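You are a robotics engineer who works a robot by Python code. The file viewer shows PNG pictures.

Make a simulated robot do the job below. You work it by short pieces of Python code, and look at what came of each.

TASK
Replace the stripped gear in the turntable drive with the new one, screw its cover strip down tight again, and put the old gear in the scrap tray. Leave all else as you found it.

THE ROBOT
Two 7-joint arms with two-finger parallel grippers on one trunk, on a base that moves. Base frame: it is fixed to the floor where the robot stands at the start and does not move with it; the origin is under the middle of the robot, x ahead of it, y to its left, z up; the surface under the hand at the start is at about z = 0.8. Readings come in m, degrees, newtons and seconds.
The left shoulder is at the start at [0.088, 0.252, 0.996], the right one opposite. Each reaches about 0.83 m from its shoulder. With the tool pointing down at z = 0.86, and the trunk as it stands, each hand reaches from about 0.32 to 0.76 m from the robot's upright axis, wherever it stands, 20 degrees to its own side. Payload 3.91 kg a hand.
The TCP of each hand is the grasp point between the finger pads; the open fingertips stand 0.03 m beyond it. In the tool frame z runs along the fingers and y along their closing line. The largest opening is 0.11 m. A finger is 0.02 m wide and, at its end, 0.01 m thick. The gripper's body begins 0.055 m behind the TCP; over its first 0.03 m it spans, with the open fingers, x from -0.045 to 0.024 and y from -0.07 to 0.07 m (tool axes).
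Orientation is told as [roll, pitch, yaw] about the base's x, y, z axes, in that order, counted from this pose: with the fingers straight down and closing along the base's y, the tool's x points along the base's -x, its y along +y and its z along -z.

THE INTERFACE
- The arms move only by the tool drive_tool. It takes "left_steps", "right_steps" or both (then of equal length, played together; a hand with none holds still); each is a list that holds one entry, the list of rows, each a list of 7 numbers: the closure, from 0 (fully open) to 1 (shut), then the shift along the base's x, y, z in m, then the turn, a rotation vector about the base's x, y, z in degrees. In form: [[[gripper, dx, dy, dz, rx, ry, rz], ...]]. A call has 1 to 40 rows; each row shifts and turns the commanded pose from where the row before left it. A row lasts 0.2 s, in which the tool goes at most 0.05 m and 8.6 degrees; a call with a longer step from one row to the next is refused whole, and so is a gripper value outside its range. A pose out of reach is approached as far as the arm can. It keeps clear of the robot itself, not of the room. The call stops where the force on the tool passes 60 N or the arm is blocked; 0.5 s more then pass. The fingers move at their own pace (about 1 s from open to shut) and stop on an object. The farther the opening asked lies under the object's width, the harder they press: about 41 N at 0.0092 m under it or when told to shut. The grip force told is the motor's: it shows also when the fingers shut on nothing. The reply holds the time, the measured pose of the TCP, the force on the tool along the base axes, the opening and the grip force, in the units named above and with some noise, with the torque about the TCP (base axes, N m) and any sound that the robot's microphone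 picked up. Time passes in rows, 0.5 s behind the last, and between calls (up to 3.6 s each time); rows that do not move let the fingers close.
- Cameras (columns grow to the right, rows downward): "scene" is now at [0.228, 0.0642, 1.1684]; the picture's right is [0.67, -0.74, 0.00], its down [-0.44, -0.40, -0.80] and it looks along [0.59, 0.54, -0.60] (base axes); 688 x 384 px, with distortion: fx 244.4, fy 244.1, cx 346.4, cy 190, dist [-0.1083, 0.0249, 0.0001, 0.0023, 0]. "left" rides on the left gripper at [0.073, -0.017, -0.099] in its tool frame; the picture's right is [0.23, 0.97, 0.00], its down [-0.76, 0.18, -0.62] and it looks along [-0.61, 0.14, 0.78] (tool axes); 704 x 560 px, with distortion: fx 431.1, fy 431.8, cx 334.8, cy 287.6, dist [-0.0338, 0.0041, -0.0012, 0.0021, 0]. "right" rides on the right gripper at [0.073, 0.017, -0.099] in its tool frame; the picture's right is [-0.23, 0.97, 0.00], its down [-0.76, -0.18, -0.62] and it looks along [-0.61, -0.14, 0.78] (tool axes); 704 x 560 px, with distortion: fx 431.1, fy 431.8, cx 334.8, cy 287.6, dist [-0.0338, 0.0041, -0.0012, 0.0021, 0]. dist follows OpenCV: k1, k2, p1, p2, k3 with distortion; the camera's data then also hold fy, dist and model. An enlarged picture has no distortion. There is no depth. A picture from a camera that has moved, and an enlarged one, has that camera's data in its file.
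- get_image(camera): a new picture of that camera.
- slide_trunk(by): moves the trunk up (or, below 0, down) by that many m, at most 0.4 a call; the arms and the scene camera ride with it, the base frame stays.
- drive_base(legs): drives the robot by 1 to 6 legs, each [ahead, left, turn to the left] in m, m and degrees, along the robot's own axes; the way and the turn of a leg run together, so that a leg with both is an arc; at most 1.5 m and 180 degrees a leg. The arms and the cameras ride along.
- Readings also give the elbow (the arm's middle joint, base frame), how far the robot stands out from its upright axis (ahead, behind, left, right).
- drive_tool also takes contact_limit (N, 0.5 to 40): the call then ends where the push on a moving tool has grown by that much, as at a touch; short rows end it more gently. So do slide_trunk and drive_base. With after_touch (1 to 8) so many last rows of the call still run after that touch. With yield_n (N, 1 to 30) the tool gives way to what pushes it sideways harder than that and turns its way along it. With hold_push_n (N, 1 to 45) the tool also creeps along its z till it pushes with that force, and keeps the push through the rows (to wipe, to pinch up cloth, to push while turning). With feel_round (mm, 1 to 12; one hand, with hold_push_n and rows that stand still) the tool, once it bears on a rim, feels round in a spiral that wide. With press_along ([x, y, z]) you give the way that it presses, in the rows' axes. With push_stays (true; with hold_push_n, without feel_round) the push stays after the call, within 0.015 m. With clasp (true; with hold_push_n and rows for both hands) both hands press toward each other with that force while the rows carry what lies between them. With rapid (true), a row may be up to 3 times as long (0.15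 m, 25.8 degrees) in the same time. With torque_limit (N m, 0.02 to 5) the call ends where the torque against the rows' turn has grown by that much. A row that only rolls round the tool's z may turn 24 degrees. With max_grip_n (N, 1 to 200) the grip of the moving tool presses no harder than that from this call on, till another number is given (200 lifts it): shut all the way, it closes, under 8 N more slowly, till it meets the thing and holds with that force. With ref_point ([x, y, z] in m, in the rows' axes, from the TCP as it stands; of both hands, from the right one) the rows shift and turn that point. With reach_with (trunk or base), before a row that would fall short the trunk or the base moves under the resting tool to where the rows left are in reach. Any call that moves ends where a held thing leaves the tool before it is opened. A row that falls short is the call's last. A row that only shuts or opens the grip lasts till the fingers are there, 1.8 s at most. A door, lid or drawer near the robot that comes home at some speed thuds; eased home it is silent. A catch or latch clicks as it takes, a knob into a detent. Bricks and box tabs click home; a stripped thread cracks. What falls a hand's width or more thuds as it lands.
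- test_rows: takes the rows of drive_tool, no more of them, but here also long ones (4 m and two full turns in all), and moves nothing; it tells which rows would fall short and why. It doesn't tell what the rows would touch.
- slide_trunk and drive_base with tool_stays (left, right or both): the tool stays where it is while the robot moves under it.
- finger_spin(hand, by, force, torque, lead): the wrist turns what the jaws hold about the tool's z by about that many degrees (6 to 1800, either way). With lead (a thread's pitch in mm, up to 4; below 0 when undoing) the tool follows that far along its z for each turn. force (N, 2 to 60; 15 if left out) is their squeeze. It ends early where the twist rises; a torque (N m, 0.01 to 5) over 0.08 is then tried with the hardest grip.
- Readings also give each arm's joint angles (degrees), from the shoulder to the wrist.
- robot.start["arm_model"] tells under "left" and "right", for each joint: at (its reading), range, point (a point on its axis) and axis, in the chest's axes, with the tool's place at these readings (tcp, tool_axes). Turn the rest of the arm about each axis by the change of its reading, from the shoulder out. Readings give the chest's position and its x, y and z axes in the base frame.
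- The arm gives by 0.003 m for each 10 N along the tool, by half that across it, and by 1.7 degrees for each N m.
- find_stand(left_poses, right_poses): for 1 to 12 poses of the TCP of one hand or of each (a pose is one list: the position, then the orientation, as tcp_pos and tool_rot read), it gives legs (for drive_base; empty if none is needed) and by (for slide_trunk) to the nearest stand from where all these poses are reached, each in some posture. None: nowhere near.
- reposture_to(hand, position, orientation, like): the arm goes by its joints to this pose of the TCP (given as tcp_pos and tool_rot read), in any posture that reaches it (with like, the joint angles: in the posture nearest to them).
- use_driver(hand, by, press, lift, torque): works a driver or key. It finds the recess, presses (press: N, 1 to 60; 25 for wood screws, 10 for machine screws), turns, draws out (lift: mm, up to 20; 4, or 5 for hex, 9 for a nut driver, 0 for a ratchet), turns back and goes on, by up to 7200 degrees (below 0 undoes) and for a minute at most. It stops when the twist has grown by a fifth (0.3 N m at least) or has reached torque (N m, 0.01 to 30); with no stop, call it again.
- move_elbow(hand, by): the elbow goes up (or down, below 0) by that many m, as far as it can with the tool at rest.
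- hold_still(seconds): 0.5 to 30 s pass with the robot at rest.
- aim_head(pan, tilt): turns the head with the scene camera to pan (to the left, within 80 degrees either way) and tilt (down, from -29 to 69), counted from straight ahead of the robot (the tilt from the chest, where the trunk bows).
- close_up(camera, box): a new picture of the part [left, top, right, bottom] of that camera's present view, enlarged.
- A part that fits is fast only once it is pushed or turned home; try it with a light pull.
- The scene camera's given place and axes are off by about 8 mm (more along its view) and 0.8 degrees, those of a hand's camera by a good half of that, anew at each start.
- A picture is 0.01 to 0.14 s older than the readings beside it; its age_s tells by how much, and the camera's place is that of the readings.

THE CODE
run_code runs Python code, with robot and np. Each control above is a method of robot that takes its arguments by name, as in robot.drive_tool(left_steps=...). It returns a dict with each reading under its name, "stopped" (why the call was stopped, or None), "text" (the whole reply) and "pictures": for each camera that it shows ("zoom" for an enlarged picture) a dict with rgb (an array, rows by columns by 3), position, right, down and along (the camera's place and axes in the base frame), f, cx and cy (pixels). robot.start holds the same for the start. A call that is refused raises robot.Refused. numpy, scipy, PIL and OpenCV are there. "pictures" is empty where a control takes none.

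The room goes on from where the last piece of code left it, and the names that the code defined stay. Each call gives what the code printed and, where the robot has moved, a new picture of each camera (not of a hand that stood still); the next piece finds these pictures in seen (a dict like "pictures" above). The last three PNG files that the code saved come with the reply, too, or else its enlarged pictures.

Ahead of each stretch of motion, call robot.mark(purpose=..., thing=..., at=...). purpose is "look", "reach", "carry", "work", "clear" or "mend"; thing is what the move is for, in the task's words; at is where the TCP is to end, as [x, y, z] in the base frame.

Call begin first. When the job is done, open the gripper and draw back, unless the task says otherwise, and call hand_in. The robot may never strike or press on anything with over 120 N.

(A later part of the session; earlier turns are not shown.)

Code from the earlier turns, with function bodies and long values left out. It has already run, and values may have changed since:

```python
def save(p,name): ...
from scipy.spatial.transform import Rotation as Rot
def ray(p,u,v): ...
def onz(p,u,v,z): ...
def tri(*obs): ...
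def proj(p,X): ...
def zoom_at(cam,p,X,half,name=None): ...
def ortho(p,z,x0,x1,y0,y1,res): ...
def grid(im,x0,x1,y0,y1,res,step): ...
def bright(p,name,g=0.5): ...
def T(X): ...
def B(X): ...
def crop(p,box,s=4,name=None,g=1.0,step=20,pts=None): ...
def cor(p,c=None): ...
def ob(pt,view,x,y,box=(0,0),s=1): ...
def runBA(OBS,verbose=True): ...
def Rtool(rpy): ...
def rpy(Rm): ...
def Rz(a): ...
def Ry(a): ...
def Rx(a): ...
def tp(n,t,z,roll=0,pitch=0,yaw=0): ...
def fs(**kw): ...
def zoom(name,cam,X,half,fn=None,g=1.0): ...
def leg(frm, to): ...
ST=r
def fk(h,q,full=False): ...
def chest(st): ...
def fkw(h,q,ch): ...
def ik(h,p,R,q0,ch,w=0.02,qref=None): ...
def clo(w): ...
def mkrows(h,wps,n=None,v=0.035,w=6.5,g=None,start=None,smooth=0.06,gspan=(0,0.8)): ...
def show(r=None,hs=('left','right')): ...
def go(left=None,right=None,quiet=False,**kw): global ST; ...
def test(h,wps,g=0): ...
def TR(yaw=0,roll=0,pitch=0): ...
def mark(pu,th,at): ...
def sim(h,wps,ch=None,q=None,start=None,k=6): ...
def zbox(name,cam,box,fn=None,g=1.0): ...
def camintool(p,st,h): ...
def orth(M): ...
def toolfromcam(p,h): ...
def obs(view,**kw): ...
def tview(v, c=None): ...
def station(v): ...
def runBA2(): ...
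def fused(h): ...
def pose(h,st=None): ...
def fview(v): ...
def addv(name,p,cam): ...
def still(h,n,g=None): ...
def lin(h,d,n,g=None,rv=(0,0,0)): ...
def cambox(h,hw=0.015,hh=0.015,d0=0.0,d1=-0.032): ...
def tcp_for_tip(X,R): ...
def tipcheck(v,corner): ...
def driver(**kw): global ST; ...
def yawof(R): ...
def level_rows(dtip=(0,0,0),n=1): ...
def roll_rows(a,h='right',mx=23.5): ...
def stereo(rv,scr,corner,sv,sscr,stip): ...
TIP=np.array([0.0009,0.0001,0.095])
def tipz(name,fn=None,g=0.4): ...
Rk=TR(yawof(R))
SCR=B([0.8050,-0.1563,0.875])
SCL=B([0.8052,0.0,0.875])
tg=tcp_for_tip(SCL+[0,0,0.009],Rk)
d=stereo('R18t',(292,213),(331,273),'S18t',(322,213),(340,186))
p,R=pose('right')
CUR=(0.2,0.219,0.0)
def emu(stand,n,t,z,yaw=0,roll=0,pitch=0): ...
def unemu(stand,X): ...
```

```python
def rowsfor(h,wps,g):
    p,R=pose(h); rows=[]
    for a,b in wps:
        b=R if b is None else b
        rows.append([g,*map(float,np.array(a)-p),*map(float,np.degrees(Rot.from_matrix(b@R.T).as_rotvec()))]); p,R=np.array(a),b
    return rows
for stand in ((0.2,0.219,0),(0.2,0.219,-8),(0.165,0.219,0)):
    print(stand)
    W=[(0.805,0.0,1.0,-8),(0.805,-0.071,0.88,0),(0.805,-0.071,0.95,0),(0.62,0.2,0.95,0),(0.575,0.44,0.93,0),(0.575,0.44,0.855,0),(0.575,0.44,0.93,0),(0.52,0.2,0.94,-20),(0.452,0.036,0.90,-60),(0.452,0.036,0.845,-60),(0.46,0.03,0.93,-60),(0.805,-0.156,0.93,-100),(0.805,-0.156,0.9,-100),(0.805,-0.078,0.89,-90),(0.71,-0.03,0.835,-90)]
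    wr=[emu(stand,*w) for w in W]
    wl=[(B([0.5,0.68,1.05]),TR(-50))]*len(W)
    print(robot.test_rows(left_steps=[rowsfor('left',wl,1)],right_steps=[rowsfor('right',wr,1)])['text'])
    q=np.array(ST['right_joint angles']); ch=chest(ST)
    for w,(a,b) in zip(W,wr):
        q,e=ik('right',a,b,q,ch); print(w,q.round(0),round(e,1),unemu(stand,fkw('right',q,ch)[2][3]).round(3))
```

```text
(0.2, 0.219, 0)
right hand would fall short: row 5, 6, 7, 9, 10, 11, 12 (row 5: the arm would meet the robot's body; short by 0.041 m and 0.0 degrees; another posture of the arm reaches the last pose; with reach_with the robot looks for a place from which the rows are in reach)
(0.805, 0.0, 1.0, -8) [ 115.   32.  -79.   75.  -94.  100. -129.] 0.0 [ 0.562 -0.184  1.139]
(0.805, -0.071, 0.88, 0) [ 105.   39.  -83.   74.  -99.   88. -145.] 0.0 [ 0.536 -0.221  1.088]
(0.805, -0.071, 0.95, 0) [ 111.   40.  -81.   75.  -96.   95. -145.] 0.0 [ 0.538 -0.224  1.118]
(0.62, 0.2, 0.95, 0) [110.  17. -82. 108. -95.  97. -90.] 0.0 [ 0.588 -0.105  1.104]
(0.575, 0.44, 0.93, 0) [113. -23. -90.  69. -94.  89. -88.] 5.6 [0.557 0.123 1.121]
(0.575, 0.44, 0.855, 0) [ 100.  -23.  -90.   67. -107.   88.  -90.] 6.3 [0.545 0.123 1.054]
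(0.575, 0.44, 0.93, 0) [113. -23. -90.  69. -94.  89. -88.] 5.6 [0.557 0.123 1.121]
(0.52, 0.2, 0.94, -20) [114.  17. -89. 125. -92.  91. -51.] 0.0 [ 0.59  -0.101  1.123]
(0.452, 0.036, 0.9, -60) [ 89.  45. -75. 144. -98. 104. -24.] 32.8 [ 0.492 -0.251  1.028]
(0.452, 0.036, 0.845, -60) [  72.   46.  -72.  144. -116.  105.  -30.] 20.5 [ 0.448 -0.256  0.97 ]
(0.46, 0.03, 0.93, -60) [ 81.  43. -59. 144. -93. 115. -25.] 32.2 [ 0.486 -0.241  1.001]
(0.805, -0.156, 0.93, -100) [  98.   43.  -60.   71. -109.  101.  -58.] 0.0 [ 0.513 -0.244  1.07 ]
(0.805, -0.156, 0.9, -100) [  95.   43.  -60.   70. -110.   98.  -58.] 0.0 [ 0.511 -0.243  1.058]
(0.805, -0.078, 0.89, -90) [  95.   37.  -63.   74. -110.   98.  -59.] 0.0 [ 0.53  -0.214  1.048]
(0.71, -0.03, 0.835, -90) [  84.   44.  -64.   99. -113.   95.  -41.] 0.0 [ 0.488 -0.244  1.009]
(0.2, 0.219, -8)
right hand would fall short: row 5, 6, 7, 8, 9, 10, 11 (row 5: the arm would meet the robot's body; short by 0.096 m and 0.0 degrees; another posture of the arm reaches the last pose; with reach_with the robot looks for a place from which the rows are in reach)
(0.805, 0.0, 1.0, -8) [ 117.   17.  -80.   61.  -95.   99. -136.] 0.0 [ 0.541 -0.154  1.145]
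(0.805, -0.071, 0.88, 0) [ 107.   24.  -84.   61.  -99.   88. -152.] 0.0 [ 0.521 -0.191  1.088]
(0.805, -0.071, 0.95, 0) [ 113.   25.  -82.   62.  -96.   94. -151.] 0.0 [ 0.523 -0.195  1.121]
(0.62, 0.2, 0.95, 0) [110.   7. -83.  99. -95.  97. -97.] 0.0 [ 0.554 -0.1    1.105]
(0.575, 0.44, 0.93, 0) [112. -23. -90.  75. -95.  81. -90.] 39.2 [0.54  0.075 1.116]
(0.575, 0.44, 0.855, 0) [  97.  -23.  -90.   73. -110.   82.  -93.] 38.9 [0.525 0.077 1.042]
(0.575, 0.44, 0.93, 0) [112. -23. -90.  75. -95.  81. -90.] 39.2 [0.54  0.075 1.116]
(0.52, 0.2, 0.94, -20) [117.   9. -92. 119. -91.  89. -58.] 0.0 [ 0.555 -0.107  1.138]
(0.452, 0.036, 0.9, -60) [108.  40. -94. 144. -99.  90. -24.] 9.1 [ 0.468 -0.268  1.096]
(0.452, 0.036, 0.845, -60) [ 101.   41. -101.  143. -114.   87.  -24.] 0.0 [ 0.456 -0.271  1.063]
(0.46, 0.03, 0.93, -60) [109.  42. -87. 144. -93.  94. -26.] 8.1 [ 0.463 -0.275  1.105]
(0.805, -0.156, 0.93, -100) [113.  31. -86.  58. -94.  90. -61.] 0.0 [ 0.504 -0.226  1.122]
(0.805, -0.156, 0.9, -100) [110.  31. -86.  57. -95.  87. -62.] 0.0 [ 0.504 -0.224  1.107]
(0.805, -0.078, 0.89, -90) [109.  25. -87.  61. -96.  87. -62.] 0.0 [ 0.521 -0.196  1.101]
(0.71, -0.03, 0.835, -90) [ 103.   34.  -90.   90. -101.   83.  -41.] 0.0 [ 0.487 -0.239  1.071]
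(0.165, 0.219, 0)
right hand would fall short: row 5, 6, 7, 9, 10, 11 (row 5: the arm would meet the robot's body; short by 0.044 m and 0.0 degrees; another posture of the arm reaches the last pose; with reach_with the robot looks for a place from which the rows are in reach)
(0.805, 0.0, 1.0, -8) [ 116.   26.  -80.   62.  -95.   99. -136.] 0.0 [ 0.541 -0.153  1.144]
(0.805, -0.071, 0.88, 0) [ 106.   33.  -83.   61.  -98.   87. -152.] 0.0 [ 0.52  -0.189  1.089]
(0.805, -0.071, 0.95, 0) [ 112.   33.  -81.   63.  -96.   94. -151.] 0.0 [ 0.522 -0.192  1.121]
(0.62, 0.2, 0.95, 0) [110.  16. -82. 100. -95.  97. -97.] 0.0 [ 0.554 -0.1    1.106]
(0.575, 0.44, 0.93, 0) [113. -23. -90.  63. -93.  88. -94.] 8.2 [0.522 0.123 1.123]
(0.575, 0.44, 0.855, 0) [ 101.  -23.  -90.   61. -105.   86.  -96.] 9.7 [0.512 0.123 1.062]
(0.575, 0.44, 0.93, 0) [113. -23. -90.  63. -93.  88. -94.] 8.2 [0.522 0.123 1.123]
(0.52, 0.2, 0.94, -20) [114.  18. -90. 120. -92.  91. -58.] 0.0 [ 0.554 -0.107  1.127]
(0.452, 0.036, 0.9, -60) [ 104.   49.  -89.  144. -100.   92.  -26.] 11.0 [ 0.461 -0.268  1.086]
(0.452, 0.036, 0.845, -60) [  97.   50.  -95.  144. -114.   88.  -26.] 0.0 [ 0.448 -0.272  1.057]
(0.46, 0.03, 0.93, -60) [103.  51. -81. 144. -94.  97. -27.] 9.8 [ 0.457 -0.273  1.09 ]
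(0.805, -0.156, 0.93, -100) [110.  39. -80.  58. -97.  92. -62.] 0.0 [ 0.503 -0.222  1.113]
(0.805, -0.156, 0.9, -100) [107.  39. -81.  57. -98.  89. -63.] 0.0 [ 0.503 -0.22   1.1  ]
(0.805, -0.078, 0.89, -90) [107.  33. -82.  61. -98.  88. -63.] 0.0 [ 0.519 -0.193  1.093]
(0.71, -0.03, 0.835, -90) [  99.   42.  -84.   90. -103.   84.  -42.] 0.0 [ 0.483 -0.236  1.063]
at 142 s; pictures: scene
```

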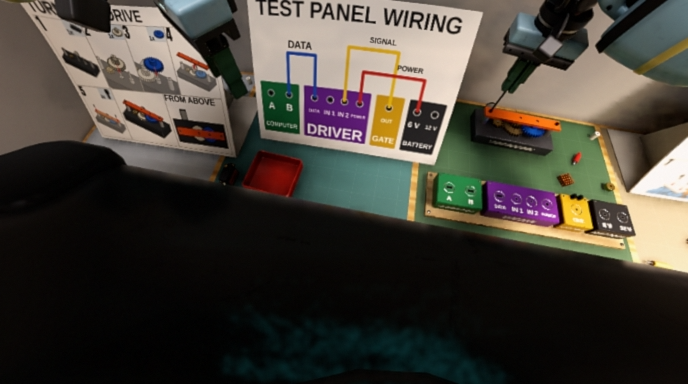

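```python
ch=chest(ST)
def chest_by(by):
    pit=26.4-by*64; x=0.045-by*0.19
    return B([0.2+x,0.219,1.15+by*0.95]),Rz(15)@Ry(pit)
def emu2(by,n,t,z,yaw=0,roll=0,pitch=0):
    c2=chest_by(by); c1=chest_by(0); Rr=c1[1]@c2[1].T
    return c1[0]+Rr@(B([n,t,z])-c2[0]),Rr@TR(yaw,roll,pitch)
for by in (0.06,0.095):
    print(by)
    W=[(0.805,0.0,1.0,-8),(0.805,-0.071,0.88,-30),(0.805,-0.071,0.95,-30),(0.62,0.2,0.95,-10,10),(0.575,0.44,0.93,0,22),(0.575,0.44,0.85,0,22),(0.575,0.44,0.93,0,22),(0.52,0.2,0.94,-20),(0.452,0.036,0.89,-60),(0.452,0.036,0.845,-60),(0.46,0.03,0.90,-60),(0.805,-0.156,0.93,-100),(0.805,-0.156,0.9,-100),(0.805,-0.078,0.89,-90),(0.71,-0.03,0.835,-90)]
    wr=[emu2(by,*w) for w in W]
    wl=[(B([0.5,0.68,1.0]),TR(-50))]*len(W)
    print(robot.test_rows(left_steps=[rowsfor('left',wl,1)],right_steps=[rowsfor('right',wr,1)])['text'])
    q=np.array(ST['right_joint angles'])
    for w,(a,b) in zip(W,wr):
        q,e=ik('right',a,b,q,ch); print(w,q.round(0),round(e,1),T(fkw('right',q,chest_by(by))[2][3]).round(3))
```

```text
0.06
right hand would fall short: row 9, 11 (row 9: joint 4 at its end (1 is at the shoulder); short by 0.033 m and 7.0 degrees; another posture of the arm reaches the last pose; with reach_with the robot looks for a place from which the rows are in reach)
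(0.805, 0.0, 1.0, -8) [ 107.   31.  -82.   72.  -96.   94. -131.] 0.0 [ 0.553 -0.177  1.176]
(0.805, -0.071, 0.88, -30) [  97.   35.  -84.   66. -101.   82. -119.] 0.0 [ 0.53  -0.201  1.123]
(0.805, -0.071, 0.95, -30) [ 102.   37.  -82.   71.  -98.   89. -117.] 0.0 [ 0.531 -0.212  1.154]
(0.62, 0.2, 0.95, -10, 10) [  97.   23.  -83.  108. -103.   86.  -86.] 0.0 [ 0.56  -0.134  1.117]
(0.575, 0.44, 0.93, 0, 22) [  93.  -11.  -86.   82. -111.   73.  -89.] 0.0 [0.554 0.062 1.094]
(0.575, 0.44, 0.85, 0, 22) [  86.  -12.  -91.   75. -115.   65.  -92.] 0.0 [0.538 0.065 1.056]
(0.575, 0.44, 0.93, 0, 22) [  93.  -11.  -86.   82. -111.   73.  -89.] 0.0 [0.554 0.062 1.094]
(0.52, 0.2, 0.94, -20) [  98.   17.  -90.  122. -104.   94.  -55.] 0.0 [ 0.569 -0.103  1.12 ]
(0.452, 0.036, 0.89, -60) [  83.   50.  -89.  144. -117.   93.  -26.] 9.9 [ 0.459 -0.267  1.08 ]
(0.452, 0.036, 0.845, -60) [  77.   50.  -94.  142. -128.   89.  -27.] 0.0 [ 0.443 -0.27   1.062]
(0.46, 0.03, 0.9, -60) [  80.   51.  -84.  144. -115.   95.  -29.] 9.5 [ 0.451 -0.272  1.078]
(0.805, -0.156, 0.93, -100) [  95.   42.  -72.   65. -104.   90.  -59.] 0.0 [ 0.507 -0.237  1.129]
(0.805, -0.156, 0.9, -100) [  93.   42.  -72.   63. -105.   87.  -60.] 0.0 [ 0.507 -0.232  1.116]
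(0.805, -0.078, 0.89, -90) [  92.   36.  -74.   67. -107.   87.  -60.] 0.0 [ 0.525 -0.203  1.107]
(0.71, -0.03, 0.835, -90) [  83.   42.  -77.   92. -112.   83.  -42.] 0.0 [ 0.486 -0.236  1.074]
0.095
every row is in reach
(0.805, 0.0, 1.0, -8) [ 103.   29.  -84.   69.  -97.   90. -133.] 0.0 [ 0.548 -0.17   1.196]
(0.805, -0.071, 0.88, -30) [  92.   33.  -85.   61. -101.   78. -121.] 0.0 [ 0.528 -0.187  1.143]
(0.805, -0.071, 0.95, -30) [  98.   36.  -84.   67.  -99.   85. -119.] 0.0 [ 0.528 -0.202  1.174]
(0.62, 0.2, 0.95, -10, 10) [  92.   22.  -85.  106. -106.   83.  -88.] 0.0 [ 0.549 -0.132  1.134]
(0.575, 0.44, 0.93, 0, 22) [  87.  -12.  -87.   78. -113.   70.  -91.] 0.0 [0.541 0.063 1.109]
(0.575, 0.44, 0.85, 0, 22) [  80.  -13.  -92.   70. -117.   62.  -96.] 0.0 [0.521 0.069 1.074]
(0.575, 0.44, 0.93, 0, 22) [  87.  -12.  -87.   78. -113.   70.  -91.] 0.0 [0.541 0.063 1.109]
(0.52, 0.2, 0.94, -20) [  92.   18.  -92.  120. -109.   92.  -58.] 0.0 [ 0.555 -0.105  1.13 ]
(0.452, 0.036, 0.89, -60) [  79.   50.  -95.  142. -126.   88.  -27.] 0.0 [ 0.445 -0.27   1.108]
(0.452, 0.036, 0.845, -60) [  75.   49.  -98.  137. -132.   84.  -29.] 0.0 [ 0.437 -0.267  1.09 ]
(0.46, 0.03, 0.9, -60) [  80.   52.  -94.  142. -123.   88.  -28.] 0.0 [ 0.444 -0.276  1.118]
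(0.805, -0.156, 0.93, -100) [  93.   41.  -77.   61. -102.   85.  -61.] 0.0 [ 0.507 -0.227  1.157]
(0.805, -0.156, 0.9, -100) [  90.   39.  -77.   58. -103.   81.  -62.] 0.0 [ 0.508 -0.22   1.145]
(0.805, -0.078, 0.89, -90) [  90.   33.  -79.   62. -105.   81.  -62.] 0.0 [ 0.523 -0.192  1.136]
(0.71, -0.03, 0.835, -90) [  81.   40.  -82.   86. -112.   78.  -43.] 0.0 [ 0.486 -0.226  1.104]
at 142 s; pictures: scene
```

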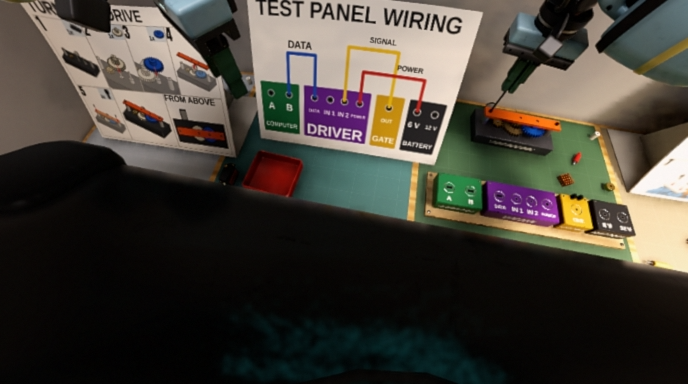

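```python
p,R=pose('right')
mark('clear','left screw of the cover strip',p+[0,0,0.115])
go(right=lin('right',-R[:,2]*0.015,2))
r=robot.slide_trunk(by=0.1); ST=r; show(); print(ST['chest position'],ST['chest axes'],ST['trunk travel left (down, up)'])
tipz('R21t','a.png')
```

```text
t 143.2 stopped None
right T [ 0.806  -0.0027  0.9835] rot [0.4, -0.8, 6.5] F [-0.2  0.1 -1. ] M [-0.03 -0.03  0.04] w 0.0037 gf 40.7 
   q [113.9, 32.7, -79.3, 76.1, -94.8, 97.6, -128.8] elbow [ 0.5598 -0.186   1.1296]
  > right joints allow a turn about the tool's z of: [300.0, -40.0]
t 144.9 stopped None
left T [0.6014 0.4585 1.178 ] rot [-0.1, 0.3, -20.4] F [ 0.  -0.2  0.6] M [ 0.01 -0.   -0.02] w 0.0506 gf 0.0 
   q [93.3, 47.4, -60.0, 112.6, 95.9, -115.1, 29.9] elbow [0.459  0.6968 1.2366]
right T [ 0.8062 -0.0027  1.0802] rot [0.4, -0.7, 6.6] F [ 0.7 -1.   0.4] M [-0.    0.02  0.  ] w 0.0035 gf 40.4 
   q [98.0, 24.4, -81.3, 57.7, -95.9, 94.8, -138.8] elbow [ 0.5282 -0.1447  1.2407]
[0.1325, 0.2632, 1.2537] [[0.9512, 0.2547, -0.1745], [-0.2586, 0.966, -0.0001], [0.1685, 0.0452, 0.9847]] [-0.502, 0.012]
at 145 s; pictures: scene, right, left, a.png
```

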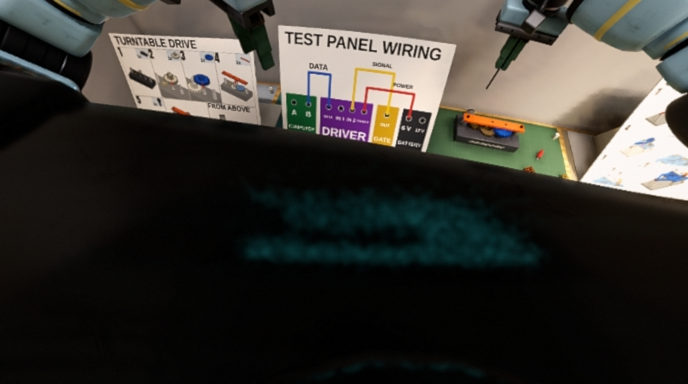

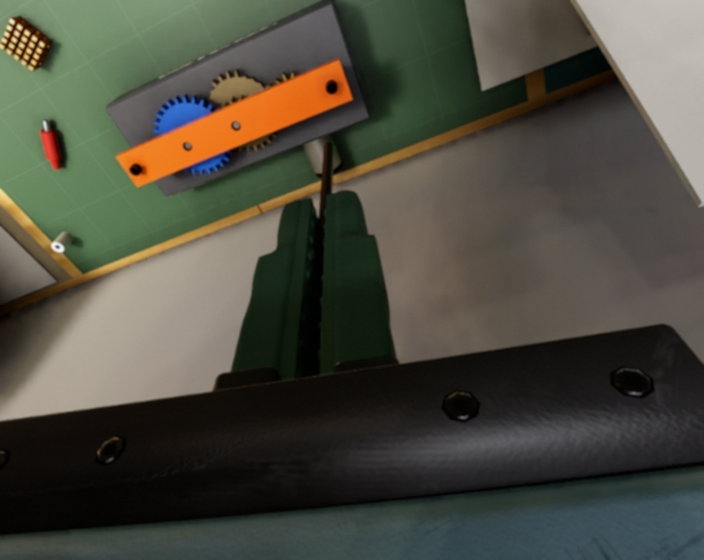

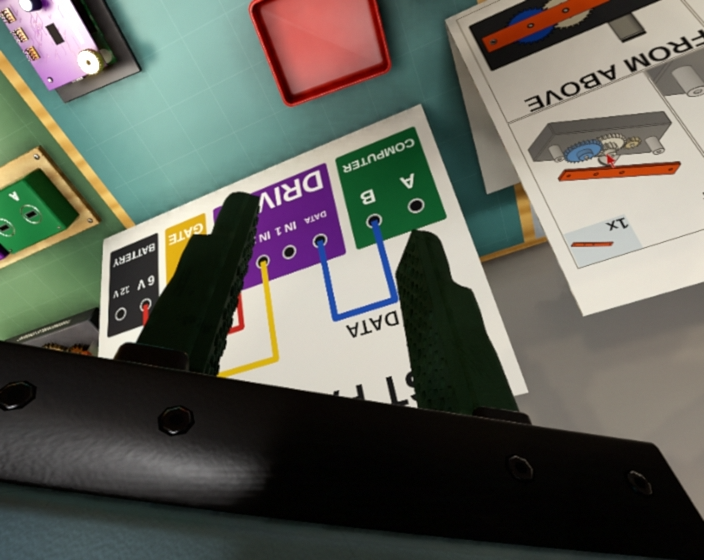

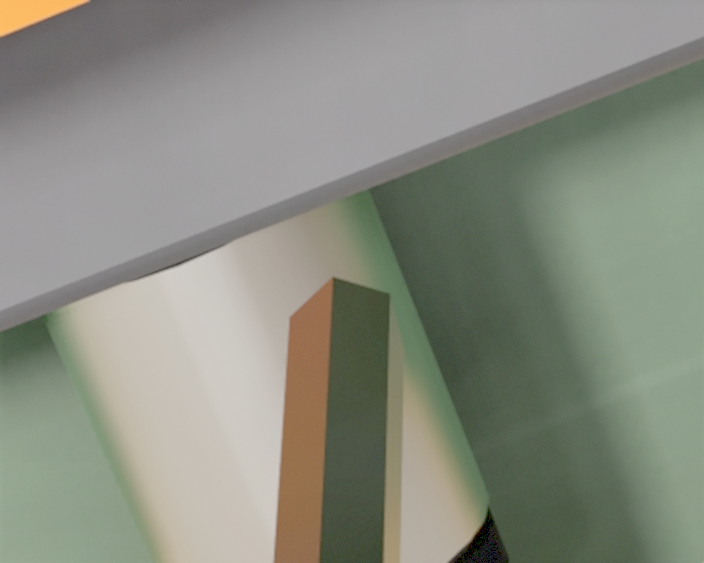

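```python
print(tipcheck('R21t',(333,277)))
addv('L21',robot.get_image(camera='left')['pictures']['left'],'left'); addv('R21',robot.get_image(camera='right')['pictures']['right'],'right')
ch=chest(ST)
for stand in ((0.2,0.219,0),(0.2,0.219,10),(0.2,0.219,15)):
    print(stand)
    W=[(0.805,0.0,1.0,-8),(0.805,-0.071,0.88,-30),(0.805,-0.071,0.95,-30),(0.62,0.2,0.95,-10,0),(0.575,0.44,0.93,0,0),(0.575,0.44,0.85,0,0),(0.575,0.44,0.93,0,0),(0.52,0.2,0.94,-20),(0.452,0.036,0.89,-60),(0.452,0.036,0.845,-60),(0.46,0.03,0.90,-60),(0.805,-0.156,0.93,-100),(0.805,-0.156,0.9,-100),(0.805,-0.078,0.89,-90),(0.71,-0.03,0.835,-90)]
    wr=[emu(stand,*w) for w in W]
    wl=[(B([0.5,0.68,1.05]),TR(-50))]*len(W)
    print(robot.test_rows(left_steps=[rowsfor('left',wl,1)],right_steps=[rowsfor('right',wr,1)])['text'])
    q=np.array(ST['right_joint angles'])
    for w,(a,b) in zip(W,wr):
        q,e=ik('right',a,b,q,ch); print(w,q.round(0),round(e,1),unemu(stand,fkw('right',q,ch)[2][3]).round(3))
```

```text
[0.0008 0.0002 0.095 ]
(0.2, 0.219, 0)
right hand would fall short: row 5, 6, 7 (row 5: the arm would meet the robot's body; short by 0.045 m and 2.0 degrees; another posture of the arm reaches the last pose; with reach_with the robot looks for a place from which the rows are in reach)
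(0.805, 0.0, 1.0, -8) [  91.   24.  -83.   56.  -98.   88. -140.] 0.0 [ 0.529 -0.138  1.205]
(0.805, -0.071, 0.88, -30) [  81.   24.  -84.   43. -101.   76. -131.] 0.0 [ 0.515 -0.141  1.15 ]
(0.805, -0.071, 0.95, -30) [  87.   29.  -83.   52. -100.   83. -126.] 0.0 [ 0.514 -0.166  1.182]
(0.62, 0.2, 0.95, -10, 0) [  83.   16.  -88.   94. -107.   89.  -92.] 0.0 [ 0.53  -0.095  1.155]
(0.575, 0.44, 0.93, 0, 0) [  80.  -23.  -90.   57. -110.   84.  -99.] 11.9 [0.493 0.126 1.149]
(0.575, 0.44, 0.85, 0, 0) [  69.  -23.  -90.   51. -120.   77. -104.] 19.3 [0.469 0.126 1.1  ]
(0.575, 0.44, 0.93, 0, 0) [  80.  -23.  -90.   57. -110.   84.  -99.] 11.9 [0.493 0.126 1.149]
(0.52, 0.2, 0.94, -20) [  77.   18.  -89.  114. -112.   93.  -66.] 0.0 [ 0.516 -0.109  1.125]
(0.452, 0.036, 0.89, -60) [  64.   50.  -89.  135. -126.   88.  -34.] 0.0 [ 0.407 -0.268  1.11 ]
(0.452, 0.036, 0.845, -60) [  60.   49.  -92.  130. -132.   83.  -36.] 0.0 [ 0.4   -0.263  1.093]
(0.46, 0.03, 0.9, -60) [  65.   51.  -88.  136. -123.   88.  -35.] 0.0 [ 0.407 -0.273  1.119]
(0.805, -0.156, 0.93, -100) [  81.   32.  -73.   44. -106.   84.  -69.] 0.0 [ 0.5   -0.184  1.163]
(0.805, -0.156, 0.9, -100) [  79.   30.  -73.   39. -106.   80.  -72.] 0.0 [ 0.503 -0.172  1.151]
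(0.805, -0.078, 0.89, -90) [  78.   25.  -75.   45. -108.   80.  -71.] 0.0 [ 0.51  -0.147  1.142]
(0.71, -0.03, 0.835, -90) [  68.   35.  -77.   75. -114.   78.  -50.] 0.0 [ 0.464 -0.2    1.103]
(0.2, 0.219, 10)
every row is in reach
(0.805, 0.0, 1.0, -8) [  89.   42.  -83.   73.  -98.   88. -131.] 0.0 [ 0.553 -0.178  1.205]
(0.805, -0.071, 0.88, -30) [  78.   44.  -84.   63. -100.   75. -120.] 0.0 [ 0.534 -0.191  1.156]
(0.805, -0.071, 0.95, -30) [  84.   48.  -82.   70.  -99.   82. -118.] 0.0 [ 0.532 -0.207  1.186]
(0.62, 0.2, 0.95, -10, 0) [  82.   28.  -87.  105. -107.   89.  -84.] 0.0 [ 0.57  -0.104  1.156]
(0.575, 0.44, 0.93, 0, 0) [  81.  -14.  -89.   63. -109.   86.  -92.] 0.0 [0.534 0.135 1.149]
(0.575, 0.44, 0.85, 0, 0) [  74.  -17.  -94.   53. -112.   78.  -97.] 0.0 [0.51  0.147 1.113]
(0.575, 0.44, 0.93, 0, 0) [  81.  -14.  -89.   63. -109.   86.  -92.] 0.0 [0.534 0.135 1.149]
(0.52, 0.2, 0.94, -20) [  76.   28.  -88.  122. -113.   93.  -58.] 0.0 [ 0.559 -0.106  1.127]
(0.452, 0.036, 0.89, -60) [  61.   60.  -91.  142. -130.   85.  -26.] 0.0 [ 0.453 -0.269  1.128]
(0.452, 0.036, 0.845, -60) [  57.   58.  -94.  136. -136.   80.  -27.] 0.0 [ 0.448 -0.263  1.111]
(0.46, 0.03, 0.9, -60) [  62.   62.  -90.  143. -127.   84.  -27.] 0.0 [ 0.451 -0.275  1.138]
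(0.805, -0.156, 0.93, -100) [  76.   52.  -72.   63. -102.   82.  -60.] 0.0 [ 0.509 -0.231  1.167]
(0.805, -0.156, 0.9, -100) [  74.   50.  -72.   60. -103.   79.  -62.] 0.0 [ 0.511 -0.224  1.154]
(0.805, -0.078, 0.89, -90) [  74.   45.  -74.   64. -105.   79.  -62.] 0.0 [ 0.527 -0.195  1.145]
(0.71, -0.03, 0.835, -90) [  64.   51.  -77.   88. -112.   74.  -43.] 0.0 [ 0.492 -0.227  1.12 ]
(0.2, 0.219, 15)
right hand would fall short: row 9, 11 (row 9: joint 4 at its end (1 is at the shoulder); short by 0.031 m and 6.0 degrees; another posture of the arm reaches the last pose; with reach_with the robot looks for a place from which the rows are in reach)
(0.805, 0.0, 1.0, -8) [  89.   51.  -83.   80.  -97.   87. -128.] 0.0 [ 0.564 -0.191  1.208]
(0.805, -0.071, 0.88, -30) [  77.   53.  -84.   71.  -99.   73. -117.] 0.0 [ 0.544 -0.206  1.164]
(0.805, -0.071, 0.95, -30) [  83.   57.  -83.   77.  -98.   81. -115.] 0.0 [ 0.54  -0.221  1.192]
(0.62, 0.2, 0.95, -10, 0) [  81.   35.  -87.  109. -107.   88.  -80.] 0.0 [ 0.59  -0.107  1.159]
(0.575, 0.44, 0.93, 0, 0) [  82.   -8.  -89.   69. -108.   87.  -88.] 0.0 [0.559 0.133 1.147]
(0.575, 0.44, 0.85, 0, 0) [  75.  -10.  -94.   60. -112.   79.  -92.] 0.0 [0.538 0.142 1.111]
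(0.575, 0.44, 0.93, 0, 0) [  82.   -8.  -89.   69. -108.   87.  -88.] 0.0 [0.559 0.133 1.148]
(0.52, 0.2, 0.94, -20) [  76.   33.  -88.  126. -113.   92.  -54.] 0.0 [ 0.581 -0.103  1.131]
(0.452, 0.036, 0.89, -60) [  57.   64.  -90.  144. -131.   83.  -23.] 6.1 [ 0.476 -0.265  1.134]
(0.452, 0.036, 0.845, -60) [  53.   63.  -93.  139. -139.   79.  -23.] 0.0 [ 0.469 -0.261  1.118]
(0.46, 0.03, 0.9, -60) [  55.   66.  -85.  144. -128.   84.  -26.] 7.7 [ 0.469 -0.272  1.138]
(0.805, -0.156, 0.93, -100) [  70.   61.  -67.   70. -102.   82.  -58.] 0.0 [ 0.513 -0.244  1.168]
(0.805, -0.156, 0.9, -100) [  68.   59.  -67.   68. -103.   79.  -59.] 0.0 [ 0.515 -0.238  1.156]
(0.805, -0.078, 0.89, -90) [  69.   53.  -69.   71. -106.   80.  -59.] 0.0 [ 0.533 -0.21   1.144]
(0.71, -0.03, 0.835, -90) [  59.   58.  -72.   93. -113.   73.  -40.] 0.0 [ 0.502 -0.235  1.124]
at 145 s; pictures: scene
```

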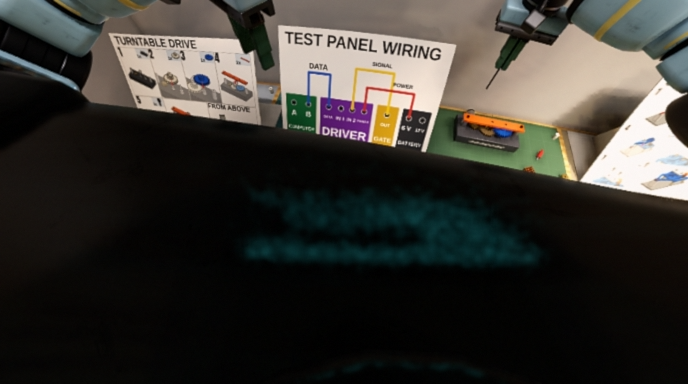

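```python
al=48; RL=TR(-90,-al); RR=TR(0,90-al); H=B([0.57,0.20,1.17])
def leftgrip(pR,RRm,depth,zk=0.050,xk=0.001):
    RLg=RRm@RR.T@RL
    return pR+RRm@np.array([xk,0,zk])-(0.03-depth)*RLg[:,2],RLg
LH,_=leftgrip(H,RR,0.010)
wr=[(B([0.70,0.04,1.13]),TR(-4,14)),(H,RR)]
wl=[(LH-0.06*RL[:,2],RL),(LH,RL)]
rr=mkrows('right',wr,n=14)+still('right',6)
rl=mkrows('left',wl[:1],n=14,g=clo(0.022))+mkrows('left',wl[1:],n=6,g=clo(0.022),start=wl[0])
t=robot.test_rows(left_steps=[rl],right_steps=[rr])['text']; print(t)
if 'every row' in t:
    mark('carry','hex key (to the left hand)',H)
    r=go(left=rl,right=rr)
    r=robot.aim_head(pan=-22,tilt=42); ST=r
    pR,RRm=pose('right'); pL,RLm=pose('left')
    print((pR+np.array([[0.001,0,0.0035],[0.001,0,0.05],TIP])@RRm.T-pL)@RLm)
    zbox('L22k','left',[230,60,490,400],'a.png',0.6)
    zoom('S22k','scene',H+0.04*RR[:,2],60,'b.png',0.6)
    zbox('L22t','left',[320,70,420,150],'c.png',0.5)
```

```text
every row is in reach
t 149.4 stopped None
left T [0.5673 0.2468 1.1493] rot [-0.2, -48.0, -74.8] F [1.9 0.2 0.7] M [ 0.05 -0.    0.01] w 0.0225 gf 0.0 
   q [76.1, 37.9, -57.0, 121.7, 93.0, -67.6, -12.9] elbow [0.4731 0.6531 1.1523]
right T [0.571  0.1993 1.1742] rot [42.2, -0.2, 15.2] F [-0.1  0.9 -0.1] M [-0.01 -0.01  0.01] w 0.0035 gf 41.0 
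   q [88.3, 36.1, -64.2, 119.3, -83.0, 69.2, -99.0] elbow [ 0.4967 -0.2067  1.2059]
  > left joints allow a turn about the tool's z of: [160.0, -180.0]
  > right joints allow a turn about the tool's z of: [270.0, -70.0]
[[-0.047   0.0004  0.0188]
 [-0.0005  0.0006  0.0187]
 [ 0.0445  0.0008  0.0184]]
at 151 s; pictures: scene, right, left, a.png, b.png, c.png
```

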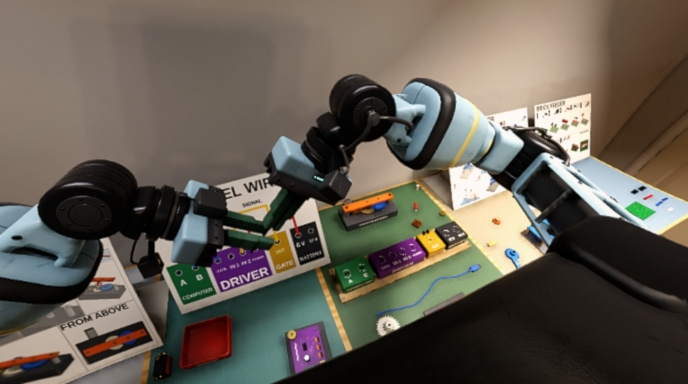

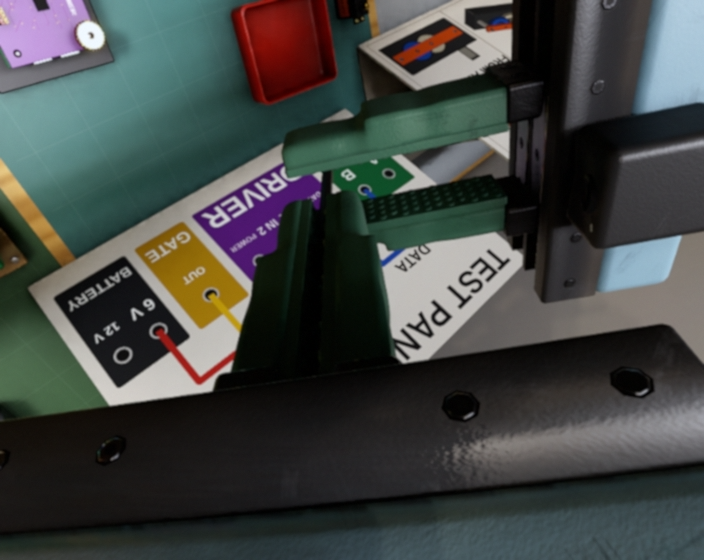

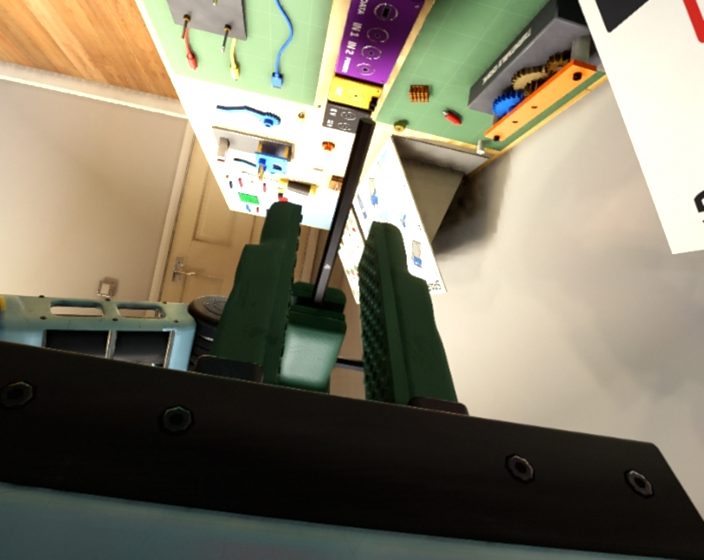

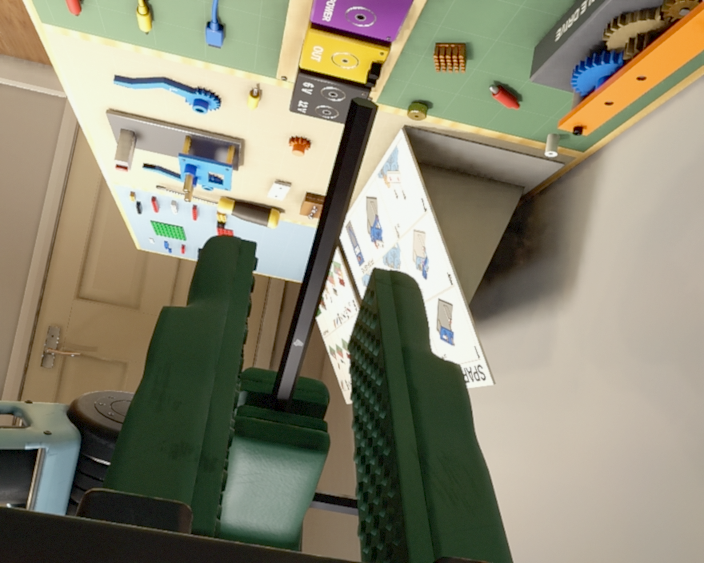

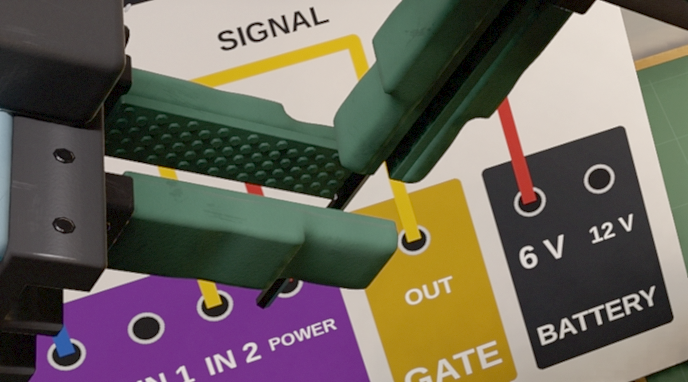

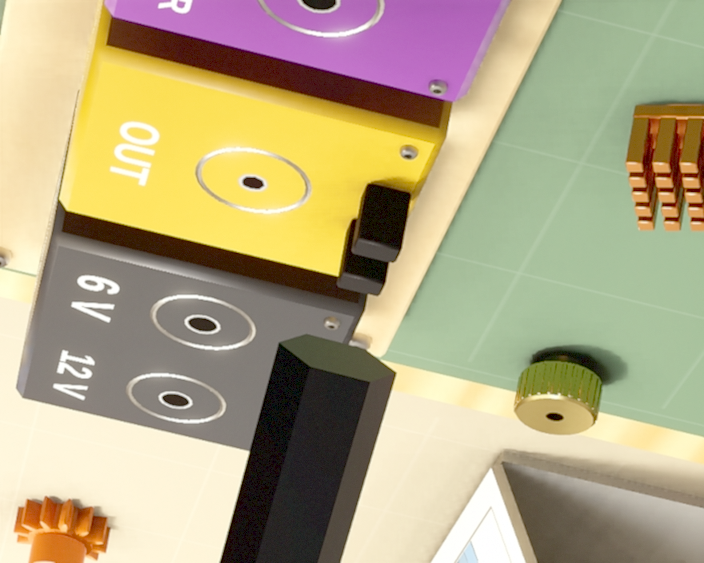

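```python
o,d=ray(tview('L22t'),336,359); print(o+d*(0.0185-o[2])/d[2])
mark('reach','hex key (left hand takes it)',pL)
go(left=still('left',4,1.0),max_grip_n=12); show(hs=['right'])
zbox('L23t','left',[320,70,420,150],'c.png',0.5)
```

```text
[0.0438 0.     0.0185]
t 152.7 stopped None
left T [0.567  0.2465 1.1491] rot [0.0, -48.1, -75.0] F [-0.3  0.6  0.5] M [-0.01 -0.02 -0.01] w 0.0039 gf 14.5 
   q [76.1, 37.9, -57.0, 121.7, 93.0, -67.6, -13.1] elbow [0.4731 0.6531 1.1523]
  > left_mean force: [-0.4, -0.2, 0.0]
  > right_mean force: [0.19, -0.12, -0.26]
  > left joints allow a turn about the tool's z of: [160.0, -180.0]
t 152.7 stopped None
right T [0.5709 0.1993 1.1742] rot [42.2, -0.2, 15.2] F [ 0.7 -0.4  0.7] M [0.   0.04 0.01] w 0.0035 gf 41.2 
   q [88.3, 36.1, -64.2, 119.3, -83.0, 69.2, -99.0] elbow [ 0.4967 -0.2067  1.2059]
  > left_mean force: [-0.4, -0.2, 0.0]
  > right_mean force: [0.19, -0.12, -0.26]
  > left joints allow a turn about the tool's z of: [160.0, -180.0]
at 153 s; pictures: scene, left, c.png
```

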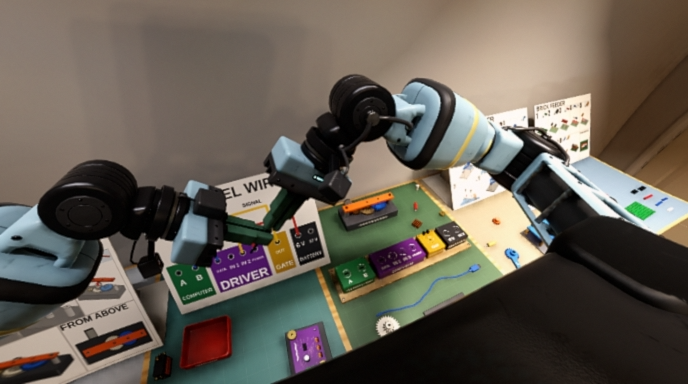

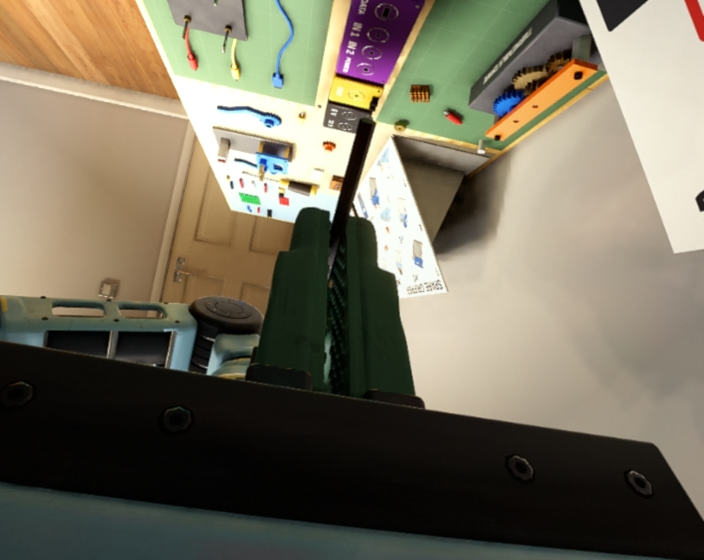

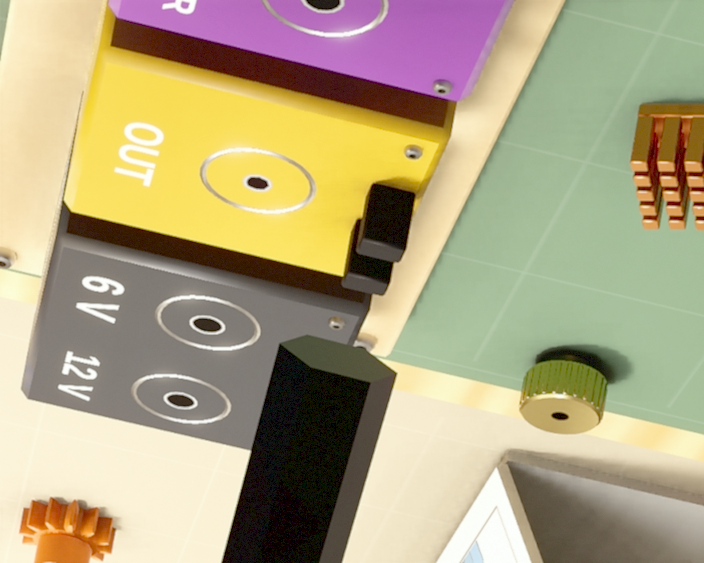

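```python
pR,RRm=pose('right'); pL,RLm=pose('left')
wr=[(pR-0.05*RRm[:,2],None),(B([0.66,-0.05,1.15]),TR(-20,12)),(B([0.72,-0.22,1.05]),TR(-50))]
wl=[(B([0.55,0.58,1.14]),TR(-75,-20))]
rr=still('right',2,clo(0.024))+mkrows('right',wr,n=18,g=clo(0.024),smooth=0.04)
rl=still('left',6)+mkrows('left',wl,n=14)
t=robot.test_rows(left_steps=[rl],right_steps=[rr])['text']; print(t)
if 'every row' in t:
    mark('reach','right screw of the cover strip',SCR+[0,0,0.026])
    r=go(left=rl,right=rr)
    if not r['stopped']:
        r=robot.drive_base(legs=[[0,0,8.5]]); ST=r; show(); print(ST['robot x, y, heading'])
        zbox('L24t','left',[320,70,420,150],'c.png',0.5)
        zoom('R24d','right',B([0.805,-0.08,0.87]),160,'a.png',0.6)
        zoom('S24d','scene',B([0.805,-0.08,0.85]),45,'b.png',0.6)
```

```text
every row is in reach
t 157.4 stopped None
left T [0.5495 0.5808 1.1401] rot [-5.6, -19.6, -58.7] F [-0.8 -0.2  0. ] M [-0.04  0.01 -0.01] w 0.0039 gf 14.3 
   q [72.1, 80.0, -46.4, 117.2, 109.5, -94.0, -35.9] elbow [0.2947 0.7942 1.2305]
right T [ 0.7197 -0.2225  1.0499] rot [-0.1, 0.1, -35.0] F [-0.3  0.8 -0.3] M [-0.01 -0.02 -0.02] w 0.0244 gf 0.1 
   q [89.6, 56.2, -75.2, 76.4, -96.9, 94.6, -110.9] elbow [ 0.4208 -0.2939  1.2182]
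  > left joints allow a turn about the tool's z of: [130.0, -210.0]
  > right joints allow a turn about the tool's z of: [280.0, -60.0]
t 158.6 stopped None
left T [0.4934 0.6285 1.1408] rot [-5.6, -19.5, -50.3] F [-0.3 -0.2 -0.2] M [ 0.02 -0.03  0.  ] w 0.0039 gf 14.3 
   q [72.1, 80.0, -46.4, 117.2, 109.5, -94.0, -35.9] elbow [0.2108 0.8023 1.2316]
right T [ 0.7797 -0.1401  1.0499] rot [0.0, 0.1, -26.6] F [-0.1 -0.1 -0.2] M [-0.04  0.01  0.01] w 0.0244 gf 0.1 
   q [89.6, 56.2, -75.2, 76.4, -97.0, 94.6, -110.9] elbow [ 0.4913 -0.2565  1.2191]
[0.1363, 0.2605, 23.4]
at 159 s; pictures: scene, right, left, c.png, a.png, b.png
```

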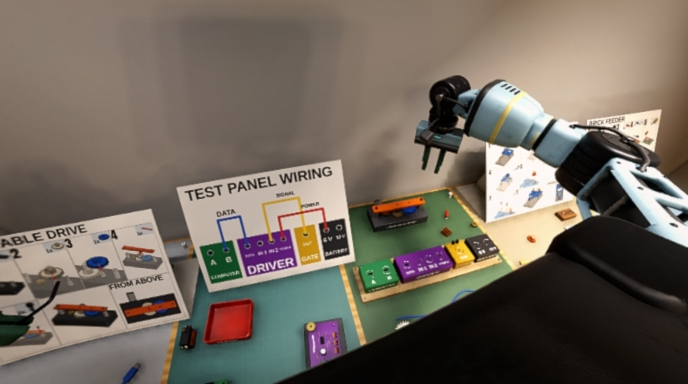

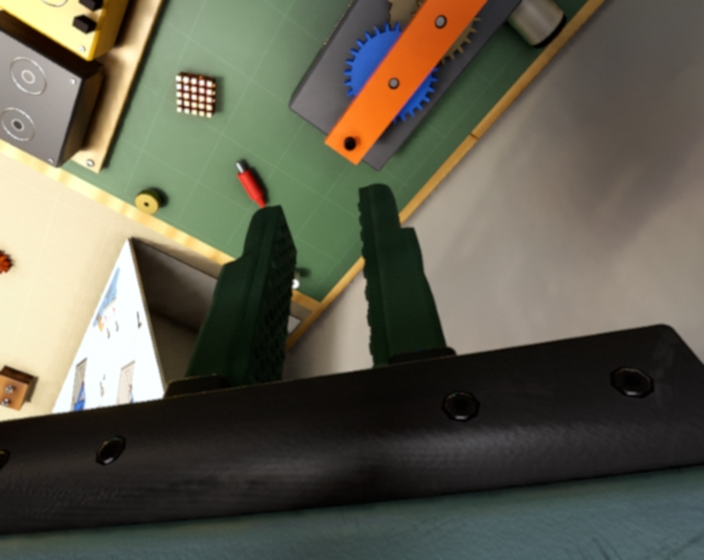

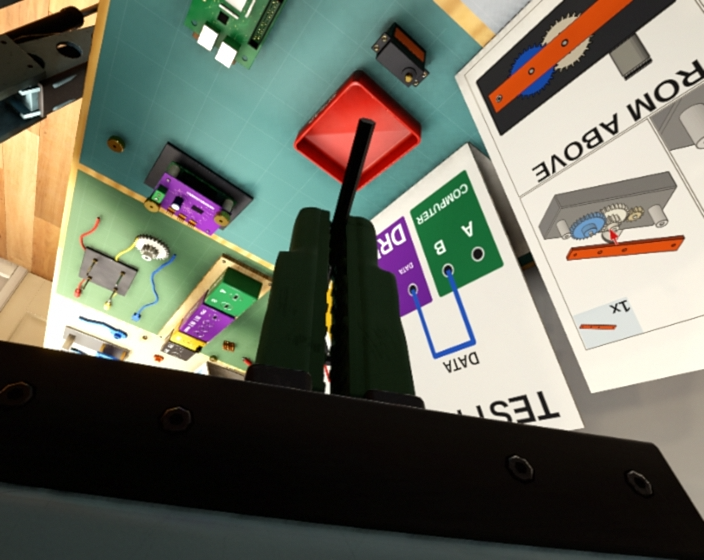

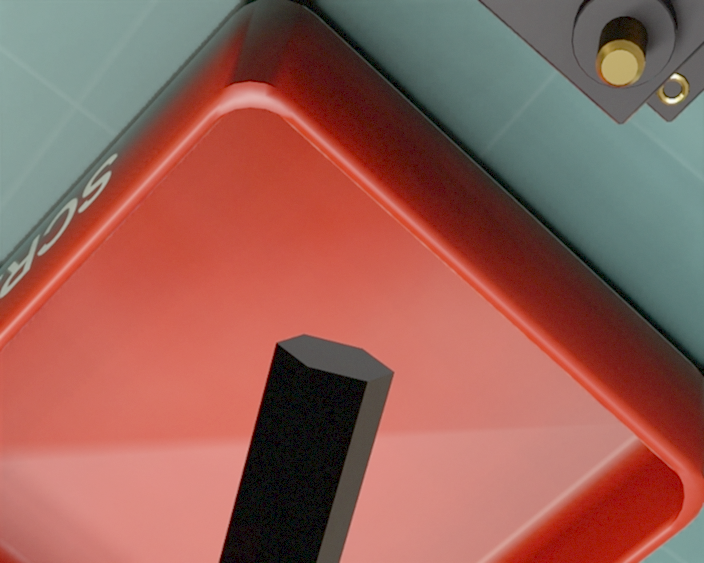

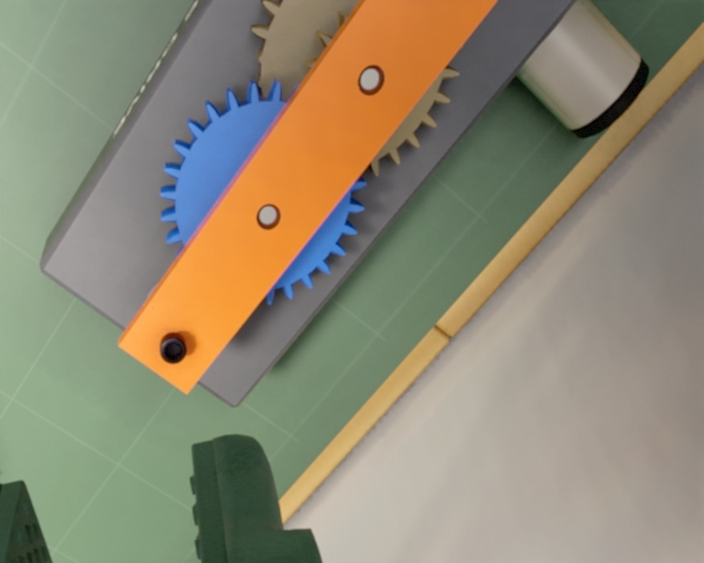

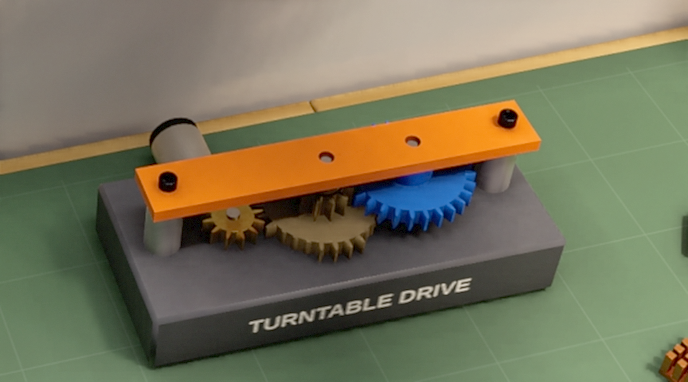

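```python
c=fview('R24d')
print(T(onz(c,173,350,0.8757)),T(onz(c,268,216.5,0.870)),T(onz(c,371,80,0.870)))
mark('reach','right screw of the cover strip',SCR+[0,0,0.026])
go(right=mkrows('right',[(SCR+[0,0,0.07],TR(-130)),(SCR+[0,0,0.035],TR(-135))],v=0.025,w=7.5,g=clo(0.018)))
def fing(name,fn=None,g=0.5,box=[275,175,385,263]): return zbox(name,'right',box,fn,g)
fing('R25f','a.png')
zoom('S25t','scene',SCR+[0,0,0.005],20,'b.png',0.5)
print(T(pose('right')[0]))
```

```text
[ 0.8051 -0.1562  0.8757] [ 0.8055 -0.1125  0.87  ] [ 0.8058 -0.0726  0.87  ]
t 162.1 stopped None
right T [ 0.8052 -0.1577  0.91  ] rot [-0.2, -0.2, -120.1] F [0.5 0.3 0.5] M [-0.03 -0.   -0.01] w 0.0185 gf 0.0 
   q [76.4, 47.7, -73.8, 58.0, -102.4, 80.5, -27.4] elbow [ 0.511  -0.2207  1.1565]
  > right joints allow a turn about the tool's z of: [200.0, -140.0]
[ 0.8052 -0.1567  0.9103]
at 162 s; pictures: scene, right, a.png, b.png
```

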